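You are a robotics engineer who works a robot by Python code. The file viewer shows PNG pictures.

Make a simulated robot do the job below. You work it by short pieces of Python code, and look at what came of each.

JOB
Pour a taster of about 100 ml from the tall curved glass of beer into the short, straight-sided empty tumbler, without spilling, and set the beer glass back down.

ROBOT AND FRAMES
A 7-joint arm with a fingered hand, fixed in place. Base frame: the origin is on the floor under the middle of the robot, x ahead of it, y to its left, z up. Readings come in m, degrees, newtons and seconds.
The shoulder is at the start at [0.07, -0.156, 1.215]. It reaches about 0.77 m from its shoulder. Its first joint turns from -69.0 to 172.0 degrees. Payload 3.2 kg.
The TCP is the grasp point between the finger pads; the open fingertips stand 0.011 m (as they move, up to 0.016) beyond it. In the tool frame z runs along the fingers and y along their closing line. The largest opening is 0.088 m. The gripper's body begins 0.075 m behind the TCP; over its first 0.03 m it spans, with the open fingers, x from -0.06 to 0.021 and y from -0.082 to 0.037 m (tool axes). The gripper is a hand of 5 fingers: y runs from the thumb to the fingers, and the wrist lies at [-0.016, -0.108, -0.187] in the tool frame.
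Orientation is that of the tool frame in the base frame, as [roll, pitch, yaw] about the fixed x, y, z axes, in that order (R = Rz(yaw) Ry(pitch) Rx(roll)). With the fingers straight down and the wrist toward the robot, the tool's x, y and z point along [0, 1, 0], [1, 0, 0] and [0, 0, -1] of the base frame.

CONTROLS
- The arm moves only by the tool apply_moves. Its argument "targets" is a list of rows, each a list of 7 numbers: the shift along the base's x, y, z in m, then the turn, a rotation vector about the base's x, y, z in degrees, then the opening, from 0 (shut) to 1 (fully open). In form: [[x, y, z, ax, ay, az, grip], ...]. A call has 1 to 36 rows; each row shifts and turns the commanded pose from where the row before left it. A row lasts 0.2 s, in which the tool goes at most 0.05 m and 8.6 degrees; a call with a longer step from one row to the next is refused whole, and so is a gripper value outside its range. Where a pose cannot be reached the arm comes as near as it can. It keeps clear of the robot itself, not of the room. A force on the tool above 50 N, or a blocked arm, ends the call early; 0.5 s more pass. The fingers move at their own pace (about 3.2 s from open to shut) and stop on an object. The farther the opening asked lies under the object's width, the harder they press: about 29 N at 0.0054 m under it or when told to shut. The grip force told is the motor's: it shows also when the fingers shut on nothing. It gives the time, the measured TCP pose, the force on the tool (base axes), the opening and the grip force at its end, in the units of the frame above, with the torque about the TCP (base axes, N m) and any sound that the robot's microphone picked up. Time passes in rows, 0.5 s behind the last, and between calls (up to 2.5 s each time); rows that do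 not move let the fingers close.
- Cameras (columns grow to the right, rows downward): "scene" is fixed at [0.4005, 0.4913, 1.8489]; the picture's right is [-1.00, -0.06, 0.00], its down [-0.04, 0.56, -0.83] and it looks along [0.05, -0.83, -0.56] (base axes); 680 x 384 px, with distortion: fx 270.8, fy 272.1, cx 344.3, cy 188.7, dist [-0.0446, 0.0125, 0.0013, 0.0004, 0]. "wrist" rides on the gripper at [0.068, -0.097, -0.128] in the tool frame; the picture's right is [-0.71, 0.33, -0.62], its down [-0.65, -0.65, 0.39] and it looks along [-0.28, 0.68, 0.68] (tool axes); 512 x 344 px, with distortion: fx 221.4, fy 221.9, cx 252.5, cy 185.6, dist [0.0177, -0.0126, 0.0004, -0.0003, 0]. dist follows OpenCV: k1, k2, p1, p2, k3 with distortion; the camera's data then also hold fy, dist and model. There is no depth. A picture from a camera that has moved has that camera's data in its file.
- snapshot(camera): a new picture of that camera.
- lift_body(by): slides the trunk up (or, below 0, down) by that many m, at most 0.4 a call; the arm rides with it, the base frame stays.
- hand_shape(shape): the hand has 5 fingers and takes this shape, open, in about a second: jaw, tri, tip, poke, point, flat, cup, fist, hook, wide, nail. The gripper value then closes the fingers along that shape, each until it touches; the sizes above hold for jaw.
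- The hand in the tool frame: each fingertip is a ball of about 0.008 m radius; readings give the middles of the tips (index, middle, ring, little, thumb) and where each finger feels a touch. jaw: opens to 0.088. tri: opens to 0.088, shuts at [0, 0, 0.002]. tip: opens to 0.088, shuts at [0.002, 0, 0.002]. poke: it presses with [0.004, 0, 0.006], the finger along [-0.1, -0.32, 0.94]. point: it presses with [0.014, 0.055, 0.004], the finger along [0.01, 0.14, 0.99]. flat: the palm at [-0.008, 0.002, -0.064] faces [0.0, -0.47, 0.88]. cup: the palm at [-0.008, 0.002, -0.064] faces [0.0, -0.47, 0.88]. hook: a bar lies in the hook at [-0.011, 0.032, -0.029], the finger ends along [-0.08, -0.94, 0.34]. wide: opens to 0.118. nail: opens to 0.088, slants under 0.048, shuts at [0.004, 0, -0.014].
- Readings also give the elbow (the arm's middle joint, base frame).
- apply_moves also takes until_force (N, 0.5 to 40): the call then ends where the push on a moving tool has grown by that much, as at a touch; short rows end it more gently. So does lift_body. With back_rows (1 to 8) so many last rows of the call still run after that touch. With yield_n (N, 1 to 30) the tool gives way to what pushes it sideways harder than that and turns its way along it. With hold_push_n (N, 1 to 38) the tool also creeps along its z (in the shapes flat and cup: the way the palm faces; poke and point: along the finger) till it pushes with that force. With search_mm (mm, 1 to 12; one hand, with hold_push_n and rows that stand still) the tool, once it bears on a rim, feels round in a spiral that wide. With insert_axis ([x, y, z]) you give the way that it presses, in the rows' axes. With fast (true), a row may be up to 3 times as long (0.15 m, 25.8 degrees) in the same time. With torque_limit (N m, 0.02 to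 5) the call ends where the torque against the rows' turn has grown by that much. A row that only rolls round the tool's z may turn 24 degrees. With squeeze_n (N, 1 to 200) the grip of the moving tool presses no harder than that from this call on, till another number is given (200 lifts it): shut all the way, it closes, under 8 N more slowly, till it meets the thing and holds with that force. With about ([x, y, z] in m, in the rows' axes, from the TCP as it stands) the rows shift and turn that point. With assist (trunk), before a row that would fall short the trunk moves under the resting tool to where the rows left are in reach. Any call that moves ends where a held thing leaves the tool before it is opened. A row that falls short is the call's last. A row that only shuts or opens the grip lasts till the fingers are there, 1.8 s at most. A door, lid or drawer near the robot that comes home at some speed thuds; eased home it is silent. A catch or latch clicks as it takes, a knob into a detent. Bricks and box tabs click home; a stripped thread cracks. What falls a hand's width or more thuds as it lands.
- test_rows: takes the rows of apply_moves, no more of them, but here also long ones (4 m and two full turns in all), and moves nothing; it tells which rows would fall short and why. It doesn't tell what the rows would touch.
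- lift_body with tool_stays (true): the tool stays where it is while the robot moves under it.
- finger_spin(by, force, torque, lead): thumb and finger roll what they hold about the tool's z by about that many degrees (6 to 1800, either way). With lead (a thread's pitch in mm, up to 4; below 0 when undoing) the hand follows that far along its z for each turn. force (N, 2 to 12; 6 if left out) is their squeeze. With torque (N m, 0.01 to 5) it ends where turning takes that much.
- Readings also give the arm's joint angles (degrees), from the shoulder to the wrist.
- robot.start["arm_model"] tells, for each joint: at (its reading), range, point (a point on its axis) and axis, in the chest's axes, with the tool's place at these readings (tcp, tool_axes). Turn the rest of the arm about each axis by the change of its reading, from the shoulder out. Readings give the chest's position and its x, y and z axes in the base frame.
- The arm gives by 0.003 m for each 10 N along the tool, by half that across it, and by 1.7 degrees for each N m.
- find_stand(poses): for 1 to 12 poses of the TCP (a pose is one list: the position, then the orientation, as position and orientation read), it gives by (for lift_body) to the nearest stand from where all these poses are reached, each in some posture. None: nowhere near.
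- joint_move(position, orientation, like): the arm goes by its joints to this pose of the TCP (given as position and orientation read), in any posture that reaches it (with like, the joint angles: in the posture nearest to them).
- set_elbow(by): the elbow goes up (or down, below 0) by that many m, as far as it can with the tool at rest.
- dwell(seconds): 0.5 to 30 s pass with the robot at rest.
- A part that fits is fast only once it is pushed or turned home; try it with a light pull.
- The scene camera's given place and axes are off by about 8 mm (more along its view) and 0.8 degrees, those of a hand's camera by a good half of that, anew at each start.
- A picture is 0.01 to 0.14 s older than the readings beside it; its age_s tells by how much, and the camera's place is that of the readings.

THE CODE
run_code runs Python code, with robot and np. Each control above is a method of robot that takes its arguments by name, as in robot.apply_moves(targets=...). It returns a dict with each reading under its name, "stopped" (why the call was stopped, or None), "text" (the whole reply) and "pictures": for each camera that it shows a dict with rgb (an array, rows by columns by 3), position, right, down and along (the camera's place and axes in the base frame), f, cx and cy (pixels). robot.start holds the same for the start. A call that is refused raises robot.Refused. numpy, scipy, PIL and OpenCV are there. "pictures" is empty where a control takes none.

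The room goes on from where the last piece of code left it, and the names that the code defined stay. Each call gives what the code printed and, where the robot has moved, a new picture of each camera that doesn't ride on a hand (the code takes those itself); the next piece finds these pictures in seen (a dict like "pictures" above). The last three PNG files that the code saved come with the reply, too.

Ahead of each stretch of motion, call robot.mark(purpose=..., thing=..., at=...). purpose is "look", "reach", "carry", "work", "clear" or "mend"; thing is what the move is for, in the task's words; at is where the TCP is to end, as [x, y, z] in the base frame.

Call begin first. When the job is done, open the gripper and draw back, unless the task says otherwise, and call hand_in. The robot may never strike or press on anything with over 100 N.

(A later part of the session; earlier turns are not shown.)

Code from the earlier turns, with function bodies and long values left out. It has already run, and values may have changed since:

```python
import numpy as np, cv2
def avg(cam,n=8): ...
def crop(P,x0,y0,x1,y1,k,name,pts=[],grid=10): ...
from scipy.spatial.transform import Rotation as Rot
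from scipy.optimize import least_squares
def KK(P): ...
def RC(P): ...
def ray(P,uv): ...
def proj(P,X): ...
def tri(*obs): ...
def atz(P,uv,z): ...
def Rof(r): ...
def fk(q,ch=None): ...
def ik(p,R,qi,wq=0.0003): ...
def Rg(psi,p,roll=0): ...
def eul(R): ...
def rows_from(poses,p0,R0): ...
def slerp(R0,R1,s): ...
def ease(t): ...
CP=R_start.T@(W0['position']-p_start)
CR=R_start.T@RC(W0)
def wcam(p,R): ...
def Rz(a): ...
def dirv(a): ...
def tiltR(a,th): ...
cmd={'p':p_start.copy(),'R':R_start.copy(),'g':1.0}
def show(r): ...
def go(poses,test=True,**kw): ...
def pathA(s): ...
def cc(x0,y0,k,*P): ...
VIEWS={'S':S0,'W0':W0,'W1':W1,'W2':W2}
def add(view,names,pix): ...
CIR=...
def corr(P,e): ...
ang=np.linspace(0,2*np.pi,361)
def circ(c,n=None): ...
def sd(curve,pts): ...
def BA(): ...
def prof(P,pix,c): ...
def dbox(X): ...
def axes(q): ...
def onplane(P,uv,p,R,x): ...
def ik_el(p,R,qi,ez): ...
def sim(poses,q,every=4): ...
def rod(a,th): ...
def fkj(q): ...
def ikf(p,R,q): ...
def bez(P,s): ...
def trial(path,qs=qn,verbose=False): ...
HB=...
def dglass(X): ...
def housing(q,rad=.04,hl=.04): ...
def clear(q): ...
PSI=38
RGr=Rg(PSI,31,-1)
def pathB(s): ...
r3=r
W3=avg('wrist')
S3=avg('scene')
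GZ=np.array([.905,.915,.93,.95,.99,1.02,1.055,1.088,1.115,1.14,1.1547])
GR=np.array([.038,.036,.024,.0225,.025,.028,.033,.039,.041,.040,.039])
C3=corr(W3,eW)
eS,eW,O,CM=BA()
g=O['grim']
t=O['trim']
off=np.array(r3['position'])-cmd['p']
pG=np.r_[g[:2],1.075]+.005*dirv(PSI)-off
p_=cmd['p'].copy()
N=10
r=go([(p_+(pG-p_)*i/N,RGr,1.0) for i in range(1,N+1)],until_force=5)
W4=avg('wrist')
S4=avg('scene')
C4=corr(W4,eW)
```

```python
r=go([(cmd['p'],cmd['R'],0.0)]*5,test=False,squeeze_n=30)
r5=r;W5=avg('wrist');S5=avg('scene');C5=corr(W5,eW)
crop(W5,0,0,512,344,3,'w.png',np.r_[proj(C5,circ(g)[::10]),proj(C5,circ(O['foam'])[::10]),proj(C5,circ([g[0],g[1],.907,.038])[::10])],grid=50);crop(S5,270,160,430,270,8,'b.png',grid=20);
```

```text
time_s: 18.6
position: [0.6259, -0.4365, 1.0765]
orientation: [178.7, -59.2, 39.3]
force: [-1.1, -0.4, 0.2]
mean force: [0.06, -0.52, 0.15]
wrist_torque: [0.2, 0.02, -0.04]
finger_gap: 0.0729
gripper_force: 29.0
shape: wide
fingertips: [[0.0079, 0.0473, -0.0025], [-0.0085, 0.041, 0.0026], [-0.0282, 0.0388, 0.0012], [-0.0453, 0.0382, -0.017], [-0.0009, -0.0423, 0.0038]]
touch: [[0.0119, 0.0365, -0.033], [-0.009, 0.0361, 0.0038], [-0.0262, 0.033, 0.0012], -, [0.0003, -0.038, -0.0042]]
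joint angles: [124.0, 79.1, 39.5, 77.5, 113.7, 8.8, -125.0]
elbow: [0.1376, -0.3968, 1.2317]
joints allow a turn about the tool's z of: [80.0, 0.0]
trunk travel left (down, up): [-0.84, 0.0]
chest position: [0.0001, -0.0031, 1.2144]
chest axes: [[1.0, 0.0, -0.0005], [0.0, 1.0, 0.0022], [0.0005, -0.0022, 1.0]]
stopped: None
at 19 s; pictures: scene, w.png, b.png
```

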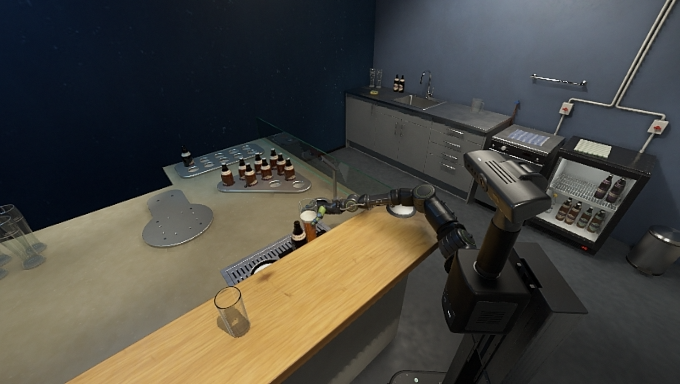

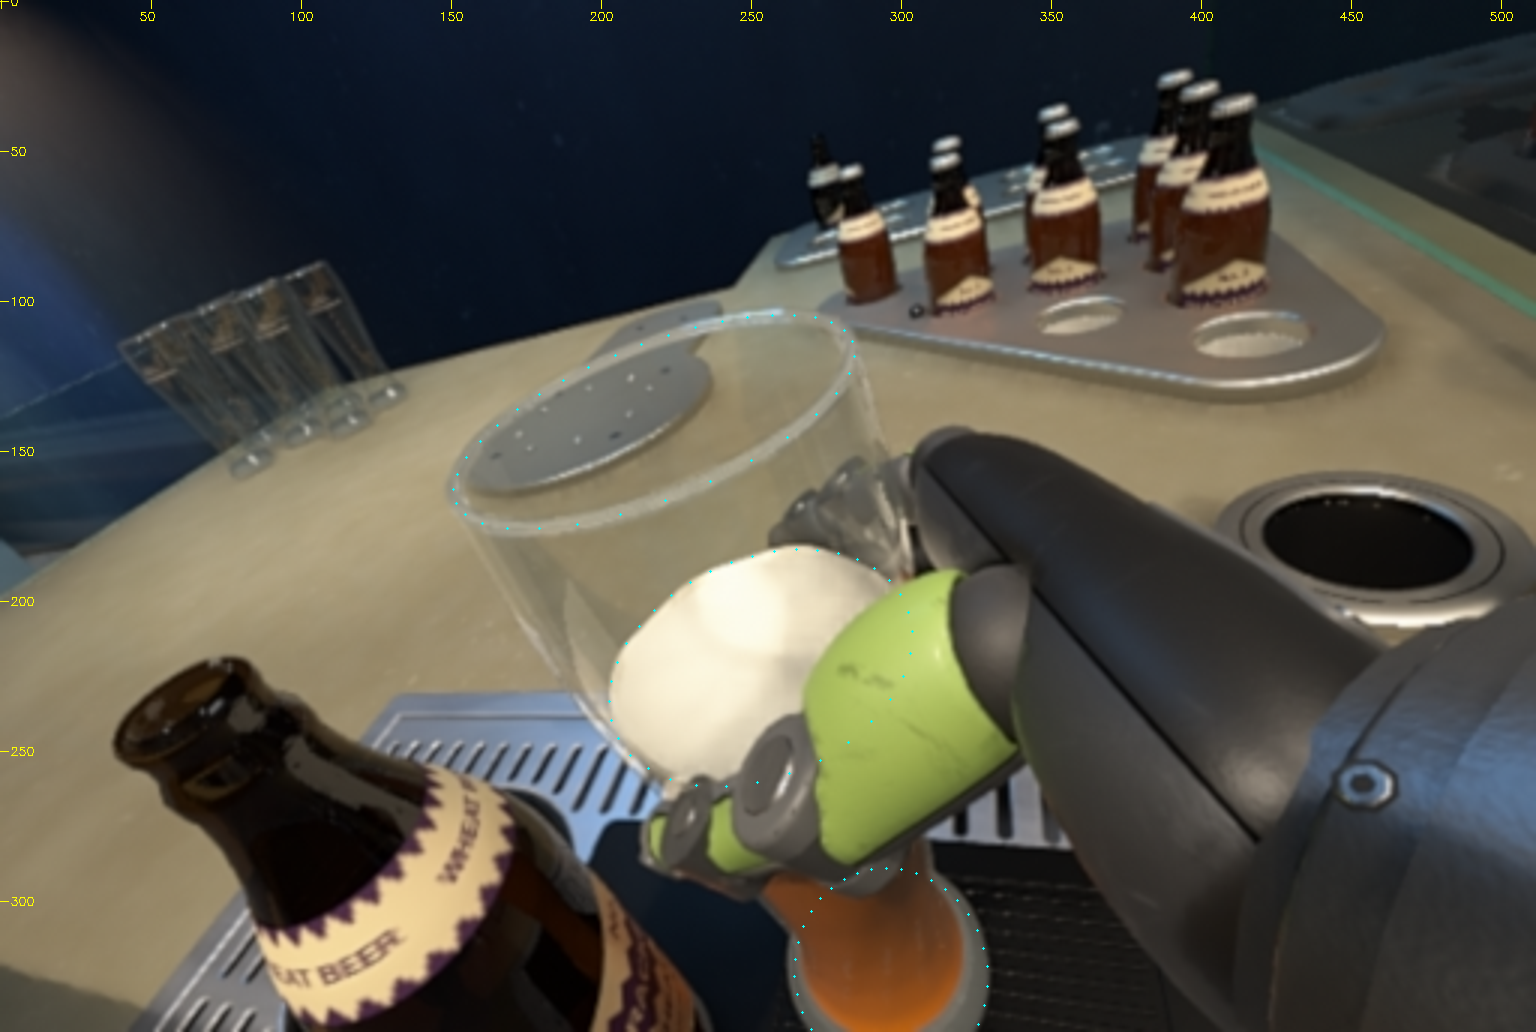

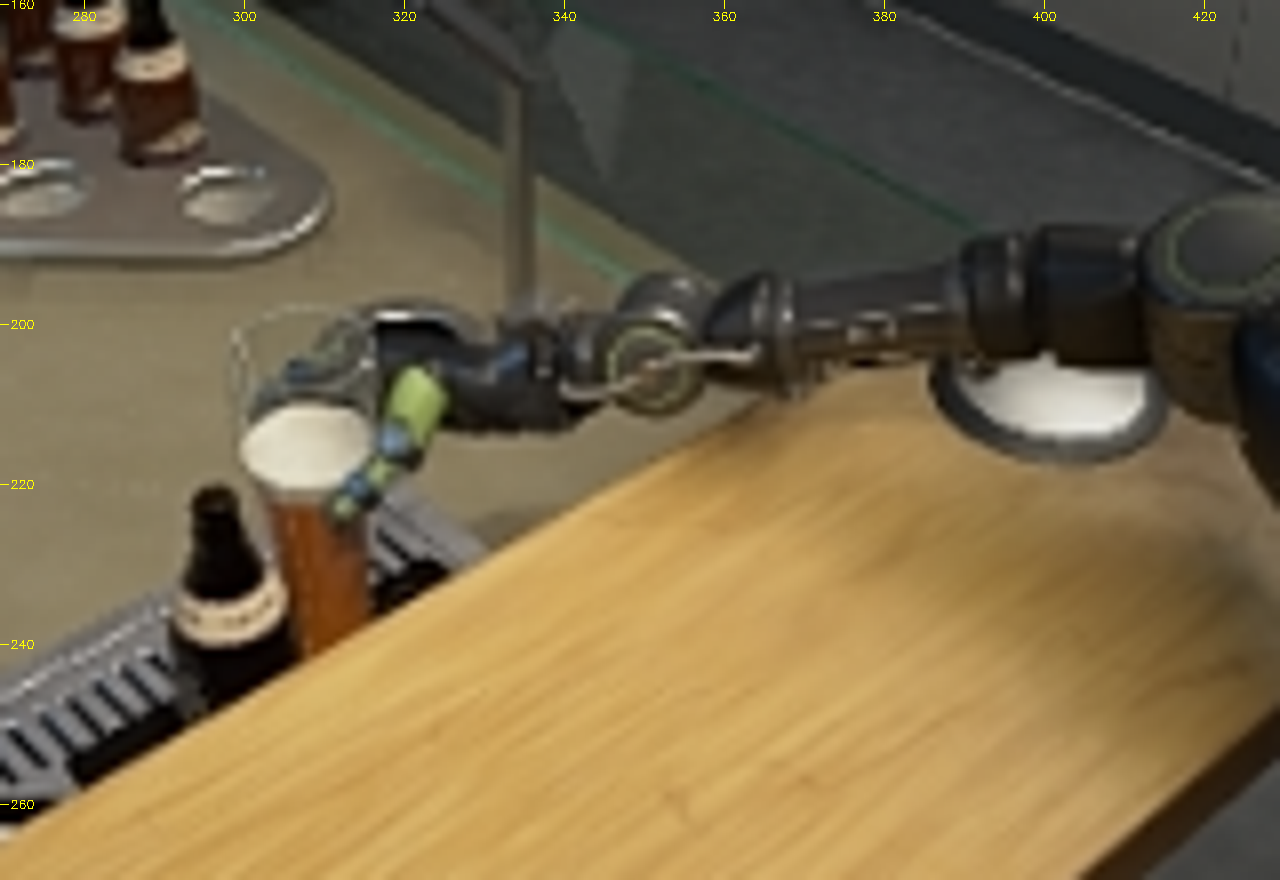

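```python
robot.mark(purpose='carry',thing='tall curved glass of beer',at=[0.76,0.01,1.33])
pGc=cmd['p'].copy();N=5
r=go([(pGc+[0,0,.04*ease(i/N)],RGr,0.0) for i in range(1,N+1)]+[(pGc+[0,0,.04],RGr,0.0)]*4)
r6=r;W6=avg('wrist');C6=corr(W6,eW)
crop(W6,0,0,512,344,3,'w.png',np.r_[proj(C5,circ(g)[::10]),proj(C5,circ(O['foam'])[::10]),proj(C5,circ([g[0],g[1],.907,.038])[::10])],grid=50);
```

```text
time_s: 21.3
position: [0.6244, -0.4366, 1.1157]
orientation: [178.0, -59.1, 39.9]
force: [-0.5, -0.4, -9.0]
mean force: [-0.23, -0.25, -8.26]
wrist_torque: [0.03, -0.03, 0.0]
finger_gap: 0.0708
gripper_force: 28.9
shape: wide
fingertips: [[0.0088, 0.0476, -0.0009], [-0.0114, 0.0409, 0.0032], [-0.028, 0.0391, 0.0005], [-0.0453, 0.0382, -0.017], [0.0004, -0.0412, 0.003]]
touch: [[0.0129, 0.0355, -0.0339], [-0.011, 0.0366, 0.0037], [-0.0265, 0.0332, 0.0013], -, [0.0002, -0.0366, -0.0048]]
joint angles: [133.5, 80.9, 37.7, 79.4, 102.9, 15.7, -116.1]
elbow: [0.1252, -0.3993, 1.2392]
joints allow a turn about the tool's z of: [70.0, 0.0]
trunk travel left (down, up): [-0.84, 0.0]
chest position: [0.002, -0.0039, 1.214]
chest axes: [[1.0, 0.0, -0.0018], [0.0, 1.0, 0.003], [0.0018, -0.003, 1.0]]
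stopped: None
at 21 s; pictures: scene, w.png
```

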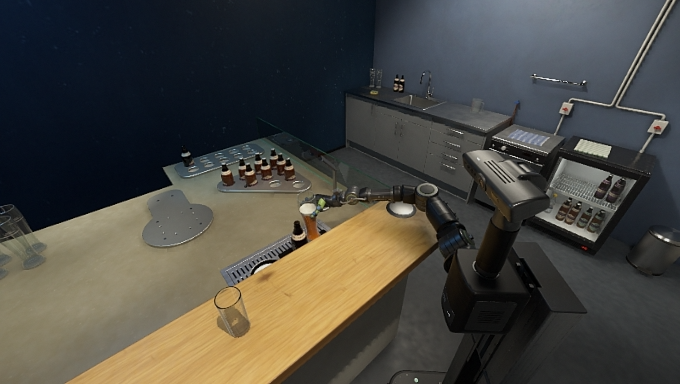

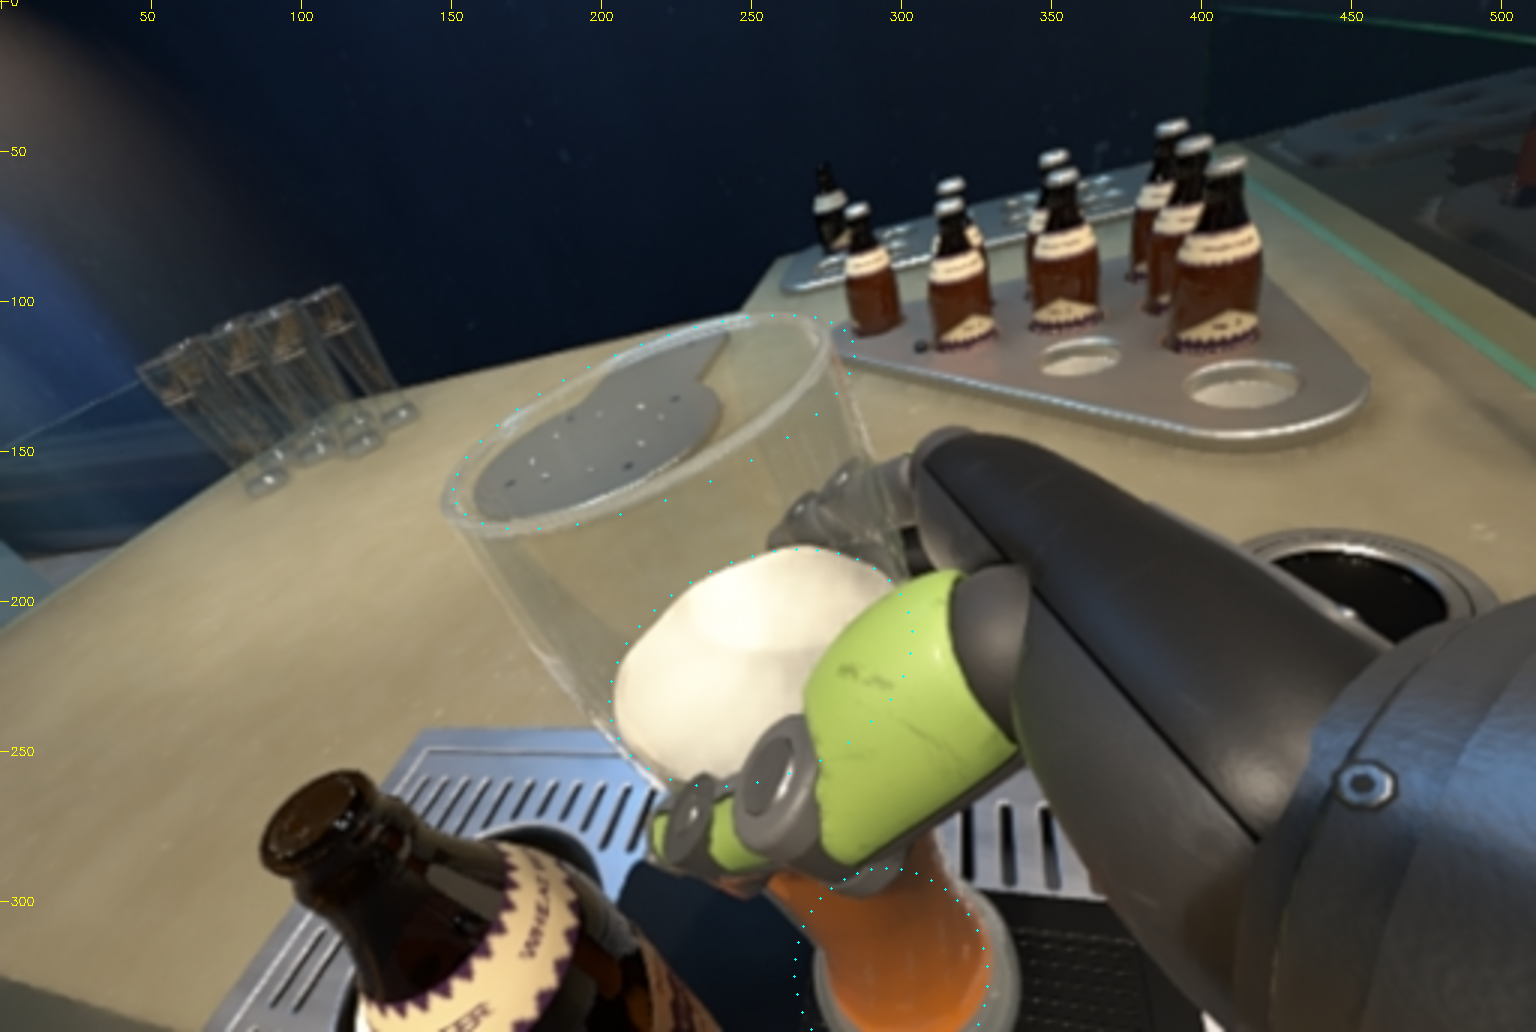

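```python
# camera in the tool frame
CT=corr(wcam(np.zeros(3),np.eye(3)),eW)
foot5=np.array(cc(0,0,3,(800,915),(787,965),(795,1010),(975,1020),(989,970),(978,920),(950,885)))
s=least_squares(lambda x:sd(proj(C5,circ([g[0],g[1],x[0],x[1]])),foot5),[.91,.039],x_scale=.001);print('foot',s.x,s.fun);FZ,FR=s.x;FL=g[2]-FZ
def ring(c,a,rad):
    e1=np.cross(a,[0,1,0.]);e1/=np.linalg.norm(e1);e2=np.cross(a,e1)
    return c+rad*(np.outer(np.cos(ang),e1)+np.outer(np.sin(ang),e2))
def tool_pose(r,P=None):
    if P is None: return np.array(r['position']),Rof(r)
    R=RC(P)@CR.T;return P['position']-R@CP,R
p5,R5=tool_pose(r5,W5);c5=R5.T@(g[:3]-p5);a5=R5.T@[0,0,1.]
def fitglass(rim,foot,c0=c5,a0=a5):
    def un(x):
        a=a0+x[3]*np.array([0,1,0])+x[4]*np.cross(a0,[0,1,0]);return x[:3],a/np.linalg.norm(a)
    def f(x):
        c,a=un(x);res=[sd(proj(CT,ring(c,a,g[3])),np.array(rim))]
        if len(foot): res.append(sd(proj(CT,ring(c-a*FL,a,FR)),np.array(foot)))
        return np.concatenate(res)
    s=least_squares(f,np.r_[c0,0,0],x_scale=[.001]*3+[.01]*2);c,a=un(s.x)
    print('rms',np.sqrt(np.mean(s.fun**2)).round(2),'rim',c,'axis',a,'turned',np.degrees(np.arccos(a@a0)).round(2),'grip pt',c-a*.078);return c,a
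print(c5,a5,c5-a5*.078)
c6,a6=fitglass(cc(0,0,3,(449,500),(470,452),(540,395),(640,343),(740,318),(800,320),(824,350),(795,400),(720,455),(620,505),(530,528),(470,523)),cc(0,0,3,(815,965),(822,1010),(1005,1020),(1019,975),(1008,925),(975,888)))
p6,R6=tool_pose(r6,W6);print('axis in base',R6@a6,np.degrees(np.arccos((R6@a6)[2])),'foot',p6+R6@(c6-a6*FL))
W6b=avg('wrist');print(np.abs(W6b['rgb'].astype(float)-W6['rgb']).mean())
```

```text
foot [0.9149 0.0388] [-0.6079  0.2638  0.7248 -0.6835  0.2987  0.3792 -0.346 ]
[ 0.0638  0.0028 -0.0449] [ 0.8586  0.0122 -0.5126] [-0.0032  0.0019 -0.0049]
rms 0.98 rim [ 0.0658  0.0037 -0.0408] axis [ 0.8874  0.0073 -0.461 ] turned 3.39 grip pt [-0.0034  0.0031 -0.0048]
axis in base [0.0418 0.0444 0.9981] 3.495684542129884 foot [ 0.6173 -0.4476  0.9551]
1.3352410368217054
at 21 s; pictures: none, as the robot has not moved
```

```python
for z in (1.07,1.075,1.08):
    print(z,[np.linalg.norm(atz(CM[v],p,z)[:2]-g[:2]).round(4) for v,p in (('W0',cc(295,250,12,(380,420))[0]),('S',cc(260,180,10,(485,432))[0]),('W2',cc(185,185,9,(440,732))[0]),('W3',cc(0,0,3,(595,893))[0]))],np.interp(z,GZ,GR))
def retained(th,dr=0.0015,head=0):
    # volume (ml) under the level of the lip at tilt th
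    zs=np.arange(.915,1.1541,.0005);rr=np.interp(zs,GZ,np.r_[.032,.032,GR[2:]])-dr;rl=rr[-1];th=np.radians(th)
    x0=rl-((1.1541-zs)*np.cos(th)+head)/np.sin(th);k=np.clip(x0/rr,-1,1)
    return (rr**2*(np.arccos(k)-k*np.sqrt(1-k*k))).sum()*.0005*1e6
def upvol(z,dr=.0015):
    zs=np.arange(.915,z,.0001);return (np.pi*(np.interp(zs,GZ,np.r_[.032,.032,GR[2:]])-dr)**2).sum()*100
print('beer',upvol(1.076),'with foam',upvol(1.088))
print([(th,round(retained(th)),round(retained(th,head=.002))) for th in range(56,86,2)])
Rup=Rot.from_rotvec(np.cross(RGr@a6,[0,0,1.])).as_matrix()@RGr
def gpose(lip,adir,th,dpsi,c=None,a=None):
    c=c6 if c is None else c;a=a6 if a is None else a
    w_=np.cross(RGr@a,[0,0,1.]);n_=np.linalg.norm(w_);Ru=Rot.from_rotvec(w_/n_*np.arcsin(n_)).as_matrix()@RGr
    Rt=tiltR(adir,th);R=Rt@Rz(dpsi)@Ru
    return np.array(lip)-Rt@dirv(adir)*g[3]-R@c,R,0.0
q6=np.array(r6['joint angles']);pc=cmd['p'].copy()
for ps in (25,35,45,55):
  for rel in (62,72):
    ad=ps+rel;q=q6.copy();pE,RE,_=gpose(t[:3]+[0,0,.10]-dirv(ad)*.06,ad,35,ps-38)
    for s in np.linspace(0,1,12)[1:]: q,_=ikf(pc+[0,0,.215*s],RGr,q)
    for s in np.linspace(0,1,25)[1:]: q,_=ikf((pc+[0,0,.215])*(1-s)+pE*s,slerp(RGr,RE,s),q)
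    o=[q.round(0)]
    for th in range(36,81,2):
        k=max(0,(62-th)/27);p,R,_=gpose(t[:3]+[0,0,.02+.08*k]-dirv(ad)*(.01+.05*k),ad,th,ps-38);q,e=ikf(p,R,q)
        if th in(62,80): o.append(q.round(0))
    print(ps,rel,*o,round(e,4),clear(q))
```

```text
1.07 [np.float64(0.0328), np.float64(0.0328), np.float64(0.0338), np.float64(0.034)] 0.03572727272727274
1.075 [np.float64(0.0399), np.float64(0.0387), np.float64(0.0367), np.float64(0.0363)] 0.03663636363636363
1.08 [np.float64(0.0471), np.float64(0.0446), np.float64(0.0398), np.float64(0.0388)] 0.03754545454545455
beer 351.09314323917215 with foam 401.10782482562666
[(56, 461, 476), (58, 445, 460), (60, 428, 443), (62, 409, 425), (64, 389, 406), (66, 367, 384), (68, 343, 361), (70, 316, 335), (72, 286, 306), (74, 252, 274), (76, 210, 234), (78, 161, 185), (80, 112, 135), (82, 67, 87), (84, 29, 46)]
25 62 [131.   1.  45.  58.  66.  61. -52.] [124. -12.  37.  52.  59.  66. -62.] [125. -15.  32.  50.  56.  65. -75.] 0.0 (0.134, 0.144, 0.187, 0.167)
25 72 [126.  -1.  45.  52.  58.  57. -46.] [122. -11.  34.  53.  46.  63. -49.] [124. -13.  28.  54.  41.  62. -56.] 0.0 (0.097, 0.11, 0.159, 0.162)
35 62 [129.   4.  45.  56.  65.  48. -56.] [126.  -7.  36.  58.  53.  54. -58.] [128. -10.  31.  57.  49.  54. -68.] 0.0 (0.133, 0.144, 0.187, 0.18)
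35 72 [124.   3.  45.  50.  56.  44. -49.] [122.  -6.  34.  56.  37.  52. -42.] [124.  -8.  28.  57.  30.  52. -47.] 0.0001 (0.097, 0.11, 0.159, 0.166)
45 62 [126.   6.  45.  50.  68.  34. -65.] [126.  -3.  35.  59.  44.  42. -53.] [128.  -6.  29.  58.  39.  43. -59.] 0.0001 (0.132, 0.144, 0.187, 0.183)
45 72 [119.   3.  46.  41.  60.  29. -58.] [120.  -1.  35.  55.  24.  41. -35.] [122.  -4.  30.  54.  14.  43. -38.] 0.0 (0.097, 0.11, 0.159, 0.159)
55 62 [118.   5.  49.  35.  86.  22. -92.] [123.   1.  36.  55.  33.  29. -48.] [125.  -1.  31.  55.  23.  32. -50.] 0.0001 (0.131, 0.144, 0.187, 0.174)
55 72 [ 105.   -5.   60.    9.   99.   17. -116.] [105.  10.  66.  48.  -1.  30. -47.] [106.   9.  63.  47. -19.  31. -45.] 0.0 (0.097, 0.11, 0.159, 0.107)
at 21 s; pictures: none, as the robot has not moved
```

```python
AD=104;DPS=0
def gpoints(p,R,c=None,a=None):
    c=c6 if c is None else c;a=a6 if a is None else a
    zs=np.linspace(.905,1.154,40);rr=np.interp(zs,GZ,np.r_[.04,.039,GR[2:]])
    return np.concatenate([ring(c-a*(1.154-z),a,r_)[::10] for z,r_ in zip(zs,rr)])@R.T+p
def dcyl(X,c,rad,top): return np.sqrt(np.maximum(0,np.linalg.norm(X[:,:2]-c[:2],axis=1)-rad)**2+np.maximum(0,X[:,2]-top)**2).min()
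def check(poses,q,every=2,c=None,a=None):
    for k,(p,R,_) in enumerate(poses):
        qo=q;q,e=ikf(p,R,q);X=gpoints(p,R,c,a);H=np.r_[HB,[[.068,-.097,-.128]]]@R.T+p
        if k%every==every-1 or k==len(poses)-1:
            print(k,np.round(p,3),q.round(0),'dq',np.abs(q-qo).max().round(1),'bottle %.3f counter %.3f tumbler %.3f hand-tumbler %.3f'%(min(dcyl(X,O['bot'],.016,1.134),dcyl(X,O['bot'],.037,1.075)),dbox(X).min(),dcyl(X,t,.033,t[2]),dcyl(H,t,.033,t[2])),min(clear(q)))
    return q
def sm(x): x=np.clip(x,0,1);return x*x*(3-2*x)
pE,RE,_=gpose(t[:3]+[0,0,.075]-dirv(AD)*.05,AD,45,DPS)
N=36;zc=1.345
def pathC(s):
    l=sm((s-.26)/.74);k=sm((s-.52)/.48)
    p=pc+(pE-pc)*l;p[2]=pc[2]+(zc-pc[2])*sm(s/.40)+(pE[2]-zc)*k**2
    return p,slerp(RGr,RE,k),0.0
PC=[pathC(i/N) for i in range(1,N+1)]
check(PC,q6);
```

```text
1 [ 0.625 -0.436  1.128] [ 134.   80.   38.   79.  104.   17. -117.] dq 1.5 bottle 0.043 counter 0.121 tumbler 0.475 hand-tumbler 0.455 0.066
3 [ 0.625 -0.436  1.159] [ 138.   80.   39.   78.  102.   22. -115.] dq 2.8 bottle 0.043 counter 0.121 tumbler 0.475 hand-tumbler 0.455 0.079
5 [ 0.625 -0.436  1.202] [ 142.   79.   42.   77.  102.   28. -115.] dq 3.2 bottle 0.043 counter 0.121 tumbler 0.475 hand-tumbler 0.455 0.089
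7 [ 0.625 -0.436  1.249] [ 144.   75.   44.   73.  104.   34. -116.] dq 3.0 bottle 0.043 counter 0.121 tumbler 0.477 hand-tumbler 0.455 0.104
9 [ 0.625 -0.435  1.294] [ 146.   71.   47.   68.  108.   40. -118.] dq 2.7 bottle 0.062 counter 0.121 tumbler 0.481 hand-tumbler 0.457 0.122
11 [ 0.628 -0.424  1.328] [ 147.   66.   48.   64.  109.   43. -117.] dq 2.3 bottle 0.056 counter 0.125 tumbler 0.475 hand-tumbler 0.451 0.139
13 [ 0.636 -0.403  1.344] [ 147.   63.   48.   64.  108.   43. -113.] dq 2.4 bottle 0.047 counter 0.123 tumbler 0.453 hand-tumbler 0.432 0.15
15 [ 0.646 -0.372  1.345] [ 148.   60.   46.   67.  105.   42. -106.] dq 3.8 bottle 0.037 counter 0.111 tumbler 0.421 hand-tumbler 0.401 0.158
17 [ 0.659 -0.334  1.345] [148.  56.  45.  70. 102.  40. -98.] dq 4.3 bottle 0.039 counter 0.097 tumbler 0.381 hand-tumbler 0.362 0.169
19 [ 0.673 -0.291  1.345] [147.  51.  43.  72.  99.  38. -89.] dq 4.5 bottle 0.042 counter 0.084 tumbler 0.338 hand-tumbler 0.319 0.182
21 [ 0.688 -0.246  1.345] [146.  44.  42.  73.  93.  36. -79.] dq 4.8 bottle 0.048 counter 0.075 tumbler 0.298 hand-tumbler 0.272 0.197
23 [ 0.704 -0.199  1.343] [145.  36.  40.  73.  86.  35. -70.] dq 4.7 bottle 0.072 counter 0.069 tumbler 0.251 hand-tumbler 0.224 0.208
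25 [ 0.719 -0.155  1.338] [143.  27.  38.  72.  78.  35. -61.] dq 4.4 bottle 0.101 counter 0.065 tumbler 0.205 hand-tumbler 0.176 0.204
27 [ 0.733 -0.113  1.33 ] [140.  18.  37.  69.  72.  36. -55.] dq 4.1 bottle 0.129 counter 0.062 tumbler 0.163 hand-tumbler 0.131 0.199
29 [ 0.744 -0.077  1.319] [137.  11.  36.  65.  66.  38. -52.] dq 3.6 bottle 0.154 counter 0.060 tumbler 0.124 hand-tumbler 0.092 0.193
31 [ 0.754 -0.049  1.308] [133.   5.  35.  60.  62.  39. -50.] dq 2.8 bottle 0.174 counter 0.058 tumbler 0.092 hand-tumbler 0.062 0.186
33 [ 0.76  -0.031  1.299] [130.   1.  34.  57.  60.  40. -50.] dq 1.8 bottle 0.187 counter 0.057 tumbler 0.071 hand-tumbler 0.044 0.174
35 [ 0.762 -0.024  1.295] [129.  -1.  34.  56.  59.  41. -50.] dq 0.4 bottle 0.191 counter 0.057 tumbler 0.063 hand-tumbler 0.038 0.168
at 21 s; pictures: none, as the robot has not moved
```

```python
robot.mark(purpose='carry',thing='tall curved glass of beer',at=pE.tolist())
r=go(PC)
r7=r;W7=avg('wrist');S7=avg('scene');C7=corr(W7,eW)
crop(W7,0,0,512,344,3,'w.png',np.r_[proj(CT,ring(c6,a6,g[3])[::10]),proj(CT,ring(c6-a6*FL,a6,FR)[::10]),proj(C7,circ(t)[::10])],grid=50);crop(S7,170,190,350,350,7,'b.png',grid=20);
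```

```text
time_s: 29.5
position: [0.7628, -0.0251, 1.2967]
orientation: [131.8, -29.5, 75.0]
force: [0.6, 0.3, -7.9]
wrist_torque: [0.4, 0.04, -0.01]
finger_gap: 0.0715
gripper_force: 29.2
shape: wide
fingertips: [[0.0065, 0.047, -0.0014], [-0.0116, 0.0414, 0.0044], [-0.028, 0.0391, 0.0005], [-0.0453, 0.0382, -0.017], [-0.0004, -0.0425, 0.0028]]
touch: [[0.013, 0.0349, -0.0346], [-0.0103, 0.0363, 0.0044], [-0.027, 0.033, 0.0016], -, [0.0001, -0.037, -0.004]]
joint angles: [129.4, 0.6, 36.2, 56.3, 57.8, 42.0, -50.9]
elbow: [0.2751, -0.1417, 1.3552]
joints allow a turn about the tool's z of: [30.0, -90.0]
trunk travel left (down, up): [-0.84, 0.0]
chest position: [0.004, -0.0014, 1.2139]
chest axes: [[1.0, 0.0, -0.0029], [0.0, 1.0, 0.0008], [0.0029, -0.0008, 1.0]]
stopped: None
at 30 s; pictures: scene, w.png, b.png
```

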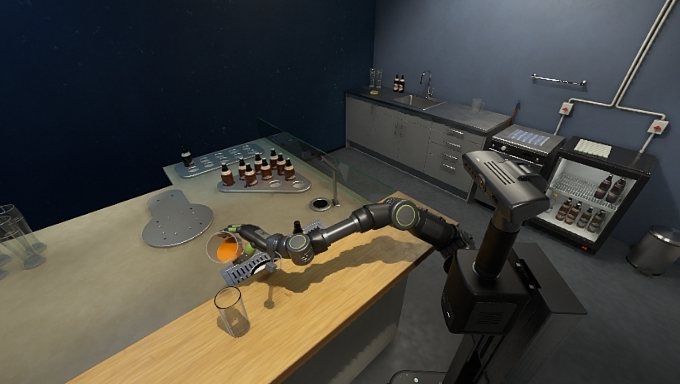

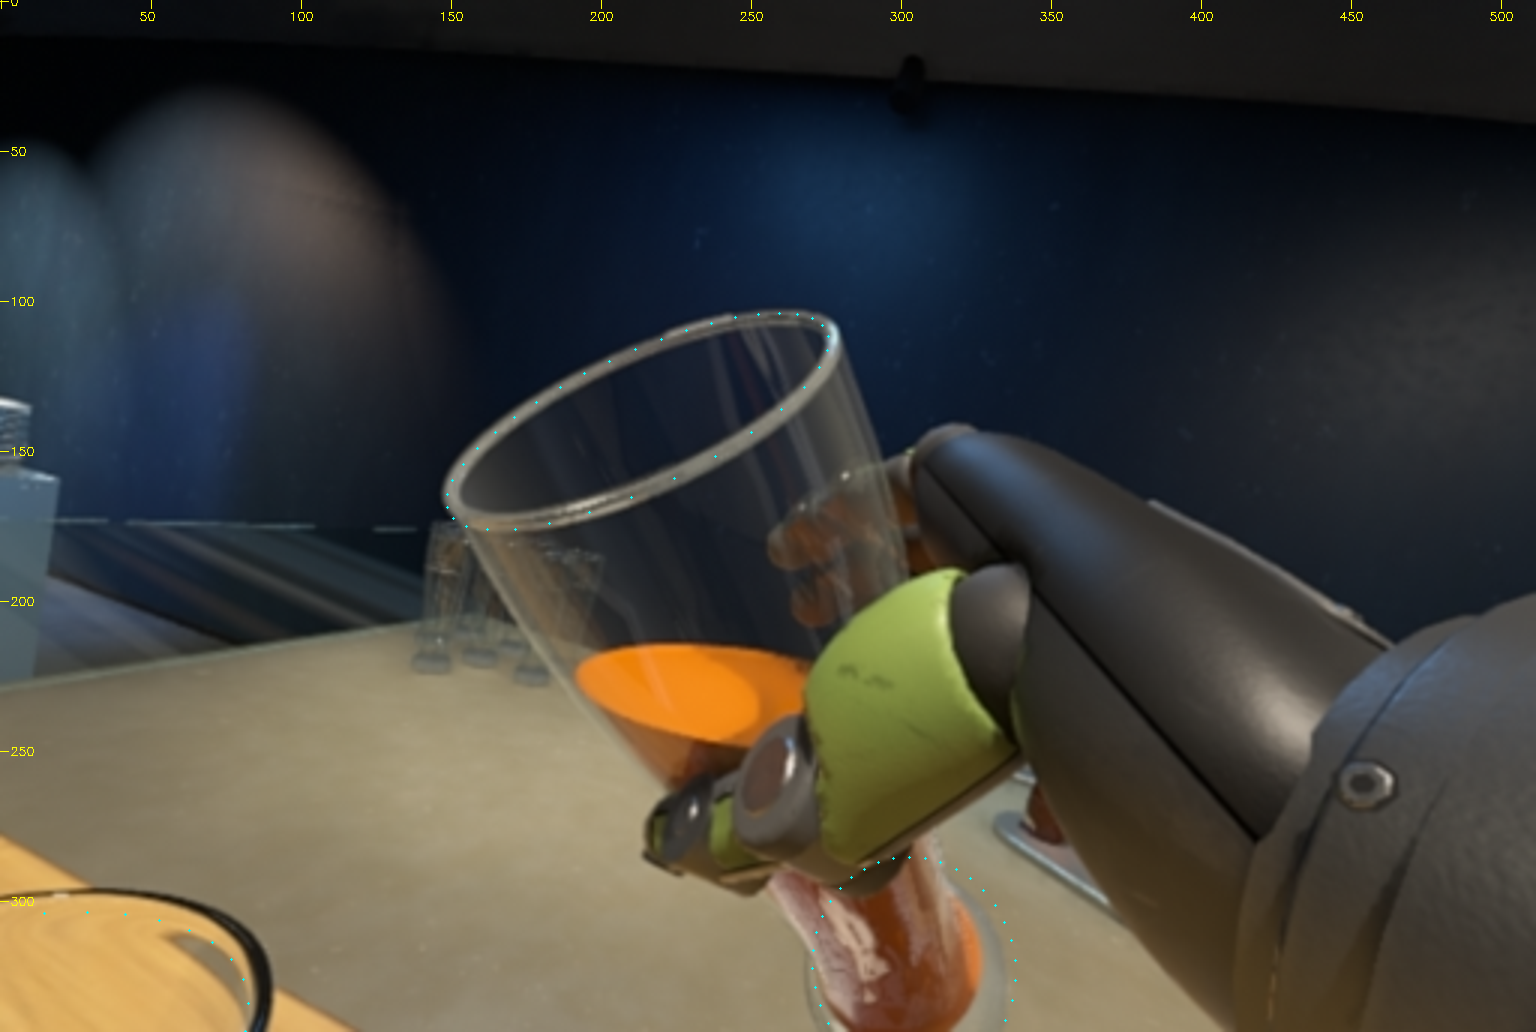

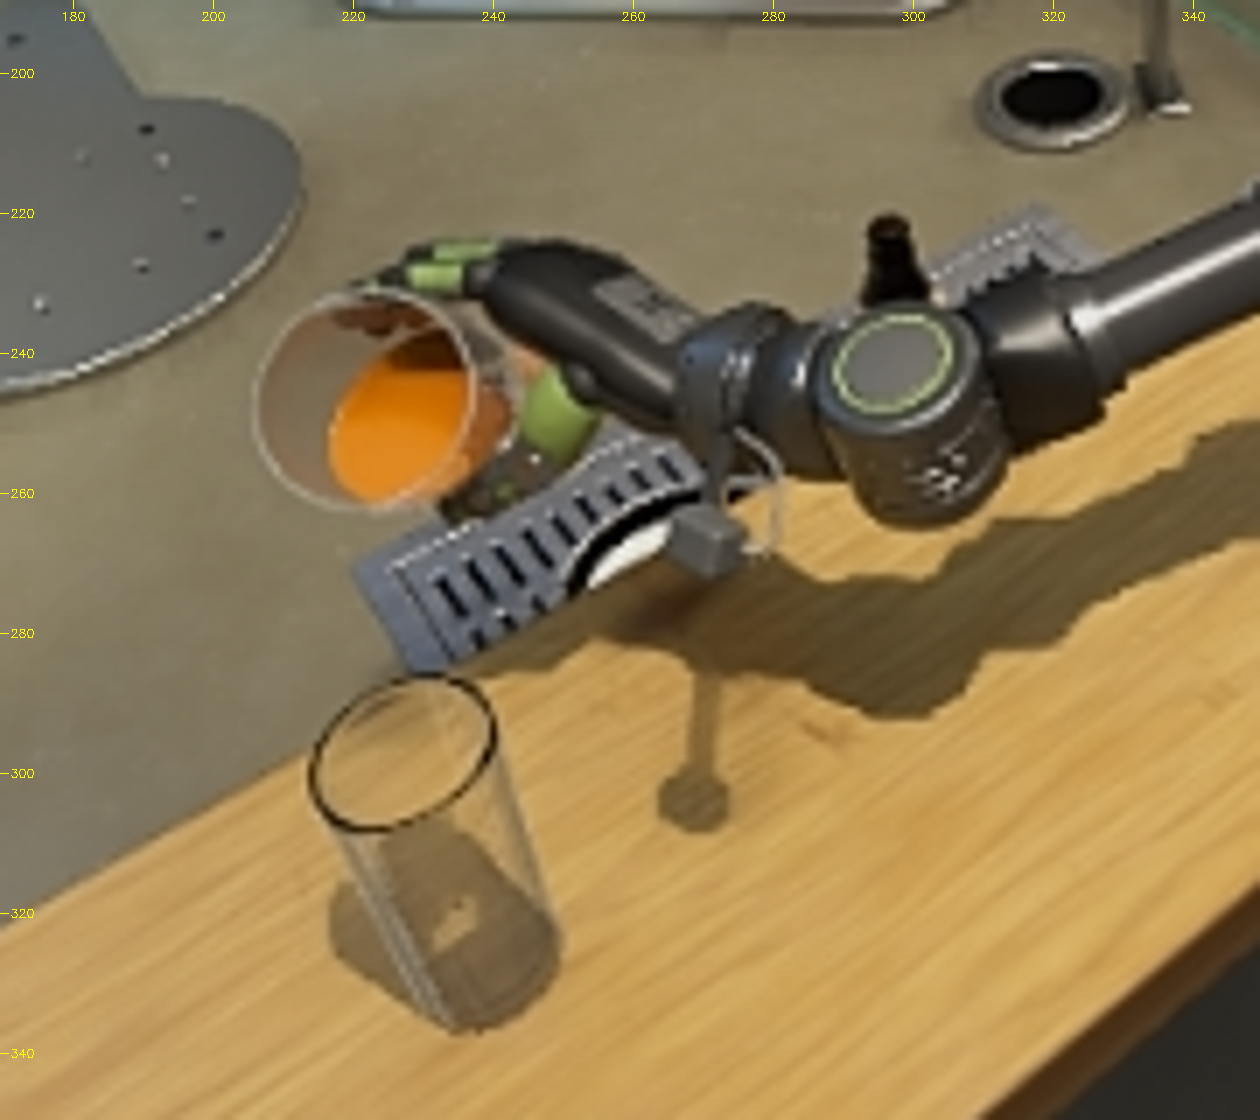

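```python
VIEWS['W7']=W7
CIR['trim'].append(('W7',cc(0,0,3,(5,899),(90,891),(160,898),(220,920),(252,958),(263,995),(258,1025))))
eS2,eW2,O2,CM2=BA()
c7,a7=fitglass(cc(0,0,3,(450,497),(470,452),(540,397),(640,347),(740,320),(800,318),(833,340),(800,398),(720,457),(620,502),(530,523),(470,520)),cc(0,0,3,(805,965),(812,1010),(992,1020),(1005,970),(995,922),(968,888)),c6,a6)
p7,R7=tool_pose(r7,W7);A=R7@a7;print('tilt',np.degrees(np.arccos(A[2])),'dir',np.degrees(np.arctan2(A[1],A[0])))
crop(S7,195,220,275,345,9,'b.png',np.r_[proj(CM2['S'],ring(c7,a7,g[3])[::10]@R7.T+p7),proj(CM2['S'],circ(O2['trim'])[::10])]);
```

```text
rms 0.6016179862311108 3.8249100785106434 S [ 0.0002 -0.0029 -0.0101] [0.551  0.0487 0.3188] W [ 0.0036  0.0007 -0.0021] [ 0.368  -0.2505  0.3313]
h1 [ 1.6137 -0.7417  0.9149]
h2 [ 1.5586 -0.7979  0.9134]
h3 [ 1.4919 -0.5516  0.9147]
h4 [ 1.3671 -0.6763  0.9141]
h5 [ 1.3659 -0.4269  0.9158]
h6 [ 1.2417 -0.5516  0.9145]
cor [ 1.6537 -0.9472  0.8966]
tr [ 1.0053 -0.2614  0.9011]
tri [ 0.9764 -0.2617  0.9026]
slot [ 0.9319 -0.2424  0.9001]
knotB [ 0.7002 -0.0746  1.1188]
knot [ 0.618  -0.0148  1.1142]
bot [ 0.6498 -0.335   1.1339]
trim [0.7254 0.0995 1.2547 0.0316] [0.0027 0.002  0.002  0.0003]
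grim [ 0.6209 -0.4396  1.1556  0.0386] [0.0018 0.0017 0.0021 0.0003]
foam [ 0.6208 -0.4396  1.0894  0.0379] [0.0018 0.0017 0.002  0.0003]
rms 0.38 rim [ 0.0654  0.0048 -0.0409] axis [ 0.879   0.0145 -0.4766] turned 1.09 grip pt [-0.0031  0.0037 -0.0037]
tilt 43.93350051062545 dir 104.83702860158445
at 30 s; pictures: b.png
```

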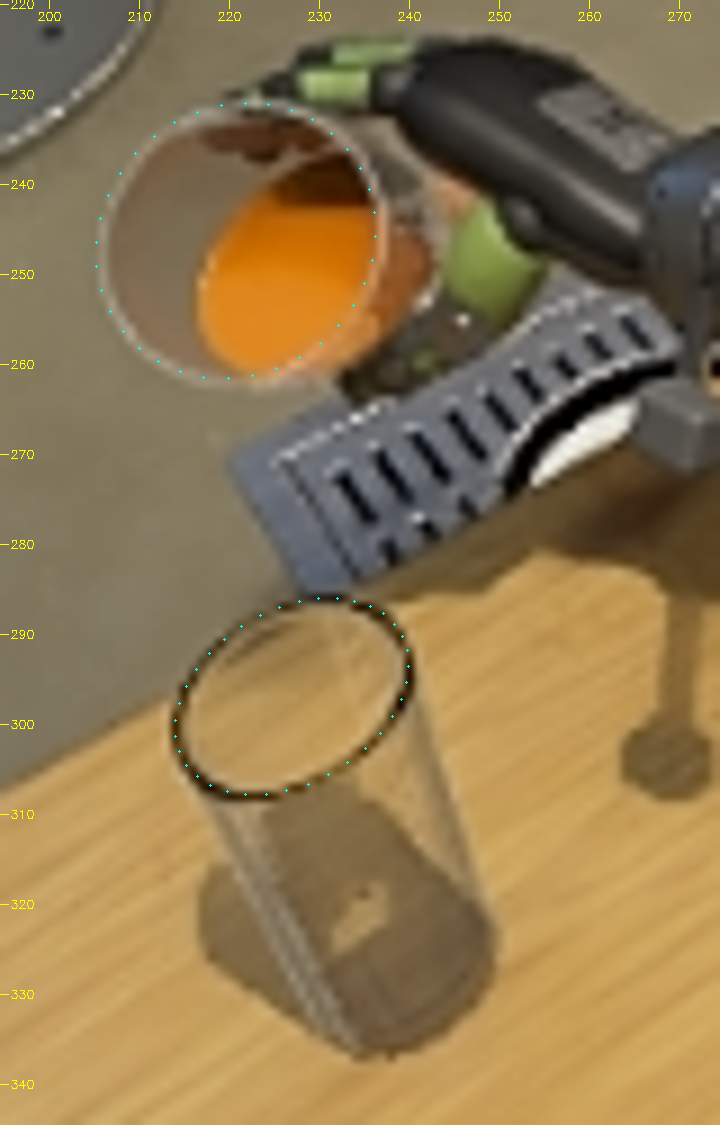

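```python
eS,eW,O,CM=eS2,eW2,O2,CM2;t=O['trim'];g=O['grim']
CT=corr(wcam(np.zeros(3),np.eye(3)),eW);C5=corr(W5,eW)
s=least_squares(lambda x:sd(proj(C5,circ([g[0],g[1],x[0],x[1]])),foot5),[.91,.039],x_scale=.001);FZ,FR=s.x;FL=g[2]-FZ;print(s.x)
c5=R5.T@(g[:3]-p5)
c7,a7=fitglass(cc(0,0,3,(450,497),(470,452),(540,397),(640,347),(740,320),(800,318),(833,340),(800,398),(720,457),(620,502),(530,523),(470,520)),cc(0,0,3,(805,965),(812,1010),(992,1020),(1005,970),(995,922),(968,888)),c5,a5)
def state(r,P,c,a):
    p,R=tool_pose(r,P);A=R@a;C=p+R@c;dn=np.array([0,0,-1.])+A*A[2];dn/=np.linalg.norm(dn);lip=C+dn*g[3]
    d=lip-t[:3];print('tilt %.2f dir %.1f lip along %.4f side %.4f up %.4f'%(np.degrees(np.arccos(A[2])),np.degrees(np.arctan2(A[1],A[0])),d@dirv(AD),d@dirv(AD+90),d[2]));return C,A,dn,lip
def surf(C,A,dn,zl,dr=.0015):
    zs=np.arange(.915,1.1541,.0002);rr=np.interp(zs,GZ,np.r_[.032,.032,GR[2:]])-dr;cs=C-np.outer(1.1541-zs,A)
    x=(zl-cs[:,2])/dn[2];m=np.abs(x)<rr;y=np.sqrt(rr[m]**2-x[m]**2);e=np.cross(A,dn);B=cs[m]+np.outer(x[m],dn)
    X=np.r_[B+np.outer(y,e),(B-np.outer(y,e))[::-1]];return np.r_[X,X[:1]]
C,A,dn,lip=state(r7,W7,c7,a7);C7=corr(W7,eW);th=np.degrees(np.arccos(A[2]))
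for cam,px in ((C7,cc(0,0,3,(577,678),(600,654),(690,643),(780,654),(610,711),(690,738),(740,745))),(CM['S'],cc(195,220,9,(198,305),(215,245),(265,190),(215,355),(260,380),(385,270)))):
    s=least_squares(lambda x:sd(proj(cam,surf(C,A,dn,lip[2]-x[0])),np.array(px)),[.03],diff_step=.01)
    print('below lip',s.x,s.fun.round(1),'vol',retained(th,head=-s.x[0]))
```

```text
[0.9154 0.039 ]
rms 0.38 rim [ 0.0662  0.0034 -0.0424] axis [ 0.8781  0.014  -0.4782] turned 2.27 grip pt [-0.0023  0.0023 -0.0051]
tilt 43.92 dir 105.0 lip along -0.0499 side -0.0023 up 0.0739
below lip [0.0329] [ 0.8  0.2 -1.1 -1.  -0.4 -0.6  0.1] vol 347.4599156190523
below lip [0.0311] [ 0.6  0.3  0.3  0.2 -0.2  4.1] vol 356.56855005742113
at 30 s; pictures: none, as the robot has not moved
```

```python
HB=np.array([[x,y,z] for x in(-.061,-.02,.024) for y in(.02,.055) for z in(-.07,-.04,.005)]+[[x,y,z] for x in(-.013,.013) for y,z in((-.052,.011),(-.057,-.015),(-.061,-.04),(-.061,-.07))])
def lipat(al,up,side=0): return t[:3]+dirv(AD)*al+dirv(AD+90)*side+[0,0,up]
pa,Ra=cmd['p'].copy(),cmd['R'].copy()
dp_=p7-pa;dR_=R7@Ra.T;print(dp_,np.degrees(Rot.from_matrix(dR_).as_rotvec()))
def gp(al,up,th,c,a):
    p,R,_=gpose(lipat(al,up),AD,th,DPS,c,a);return p-dp_,dR_.T@R,0.0
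pb,Rb,_=gp(-.007,.028,62,c7,a7)
N=12;PD=[(pa+(pb-pa)*ease(i/N),slerp(Ra,Rb,ease(i/N)),0.0) for i in range(1,N+1)]
q=check(PD,np.array(r7['joint angles']),3,c7,a7)
check([gp(-.007,np.interp(th,[62,68,75],[.028,.022,.018]),th,c7,a7) for th in range(63,79)],q,2,c7,a7)
robot.mark(purpose='work',thing='pour beer into the tumbler',at=pb.tolist())
r=go(PD+[PD[-1]]*5)
r8=r;W8=avg('wrist');S8=avg('scene');C8=corr(W8,eW);state(r8,W8,c7,a7);p8,R8=tool_pose(r8,W8)
crop(W8,0,0,512,344,3,'w.png',np.r_[proj(CT,ring(c7,a7,g[3])[::10]),proj(CT,ring(c7-a7*FL,a7,FR)[::10]),proj(C8,circ(t)[::10])],grid=50)
crop(S8,190,240,280,345,9,'b.png',np.r_[proj(CM['S'],ring(c7,a7,g[3])[::10]@R8.T+p8),proj(CM['S'],circ(t)[::10])]);
```

```text
[0.0019 0.0004 0.0006] [ 0.231   0.2393 -0.0752]
2 [ 0.76  -0.019  1.292] [129.  -1.  35.  56.  56.  43. -50.] dq 0.9 bottle 0.195 counter 0.057 tumbler 0.052 hand-tumbler 0.049 0.162
5 [ 0.756 -0.007  1.285] [129.  -4.  33.  57.  52.  45. -49.] dq 1.1 bottle 0.198 counter 0.061 tumbler 0.035 hand-tumbler 0.039 0.149
8 [0.752 0.005 1.279] [128.  -6.  31.  58.  50.  48. -50.] dq 0.8 bottle 0.202 counter 0.066 tumbler 0.018 hand-tumbler 0.031 0.135
11 [0.75  0.011 1.276] [128.  -8.  31.  58.  49.  49. -50.] dq 0.2 bottle 0.204 counter 0.068 tumbler 0.010 hand-tumbler 0.027 0.128
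1 [0.75  0.01  1.277] [128.  -8.  30.  59.  48.  49. -50.] dq 0.4 bottle 0.204 counter 0.075 tumbler 0.010 hand-tumbler 0.028 0.126
3 [0.75  0.01  1.278] [128.  -8.  29.  59.  47.  49. -51.] dq 0.4 bottle 0.205 counter 0.082 tumbler 0.009 hand-tumbler 0.030 0.123
5 [0.75  0.01  1.279] [128.  -9.  28.  59.  46.  49. -51.] dq 0.4 bottle 0.206 counter 0.088 tumbler 0.008 hand-tumbler 0.031 0.121
7 [0.75 0.01 1.28] [128.  -9.  28.  59.  45.  49. -52.] dq 0.4 bottle 0.207 counter 0.095 tumbler 0.008 hand-tumbler 0.032 0.12
9 [0.75  0.011 1.282] [129. -10.  27.  59.  44.  49. -52.] dq 0.4 bottle 0.209 counter 0.102 tumbler 0.008 hand-tumbler 0.033 0.119
11 [0.75  0.011 1.284] [129. -10.  26.  59.  44.  50. -53.] dq 0.4 bottle 0.211 counter 0.110 tumbler 0.008 hand-tumbler 0.034 0.118
13 [0.75  0.011 1.286] [129. -10.  26.  59.  43.  50. -54.] dq 0.4 bottle 0.214 counter 0.117 tumbler 0.009 hand-tumbler 0.035 0.117
15 [0.75  0.012 1.289] [129. -11.  25.  59.  42.  50. -54.] dq 0.4 bottle 0.217 counter 0.125 tumbler 0.010 hand-tumbler 0.036 0.117
time_s: 33.0
position: [0.7504, 0.0095, 1.2762]
orientation: [123.1, -13.1, 78.0]
force: [-0.1, 0.1, -8.0]
mean force: [-0.18, 0.14, -8.45]
wrist_torque: [0.41, 0.09, -0.03]
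finger_gap: 0.0687
gripper_force: 28.9
shape: wide
fingertips: [[0.0072, 0.0453, -0.0003], [-0.0095, 0.0377, 0.0044], [-0.0275, 0.0352, -0.0005], [-0.0456, 0.0375, -0.015], [-0.0002, -0.046, 0.0011]]
touch: [[0.0118, 0.0331, -0.0297], [-0.0079, 0.0318, 0.0038], -, -, [0.0017, -0.0418, -0.0062]]
joint angles: [129.3, -7.2, 30.7, 59.8, 48.6, 48.7, -50.0]
elbow: [0.2756, -0.1124, 1.3524]
joints allow a turn about the tool's z of: [30.0, -100.0]
trunk travel left (down, up): [-0.84, 0.0]
chest position: [0.004, -0.001, 1.2139]
chest axes: [[1.0, 0.0, -0.0029], [0.0, 1.0, 0.0005], [0.0029, -0.0005, 1.0]]
stopped: None
tilt 62.23 dir 104.3 lip along -0.0078 side 0.0013 up 0.0262
at 33 s; pictures: scene, w.png, b.png
```

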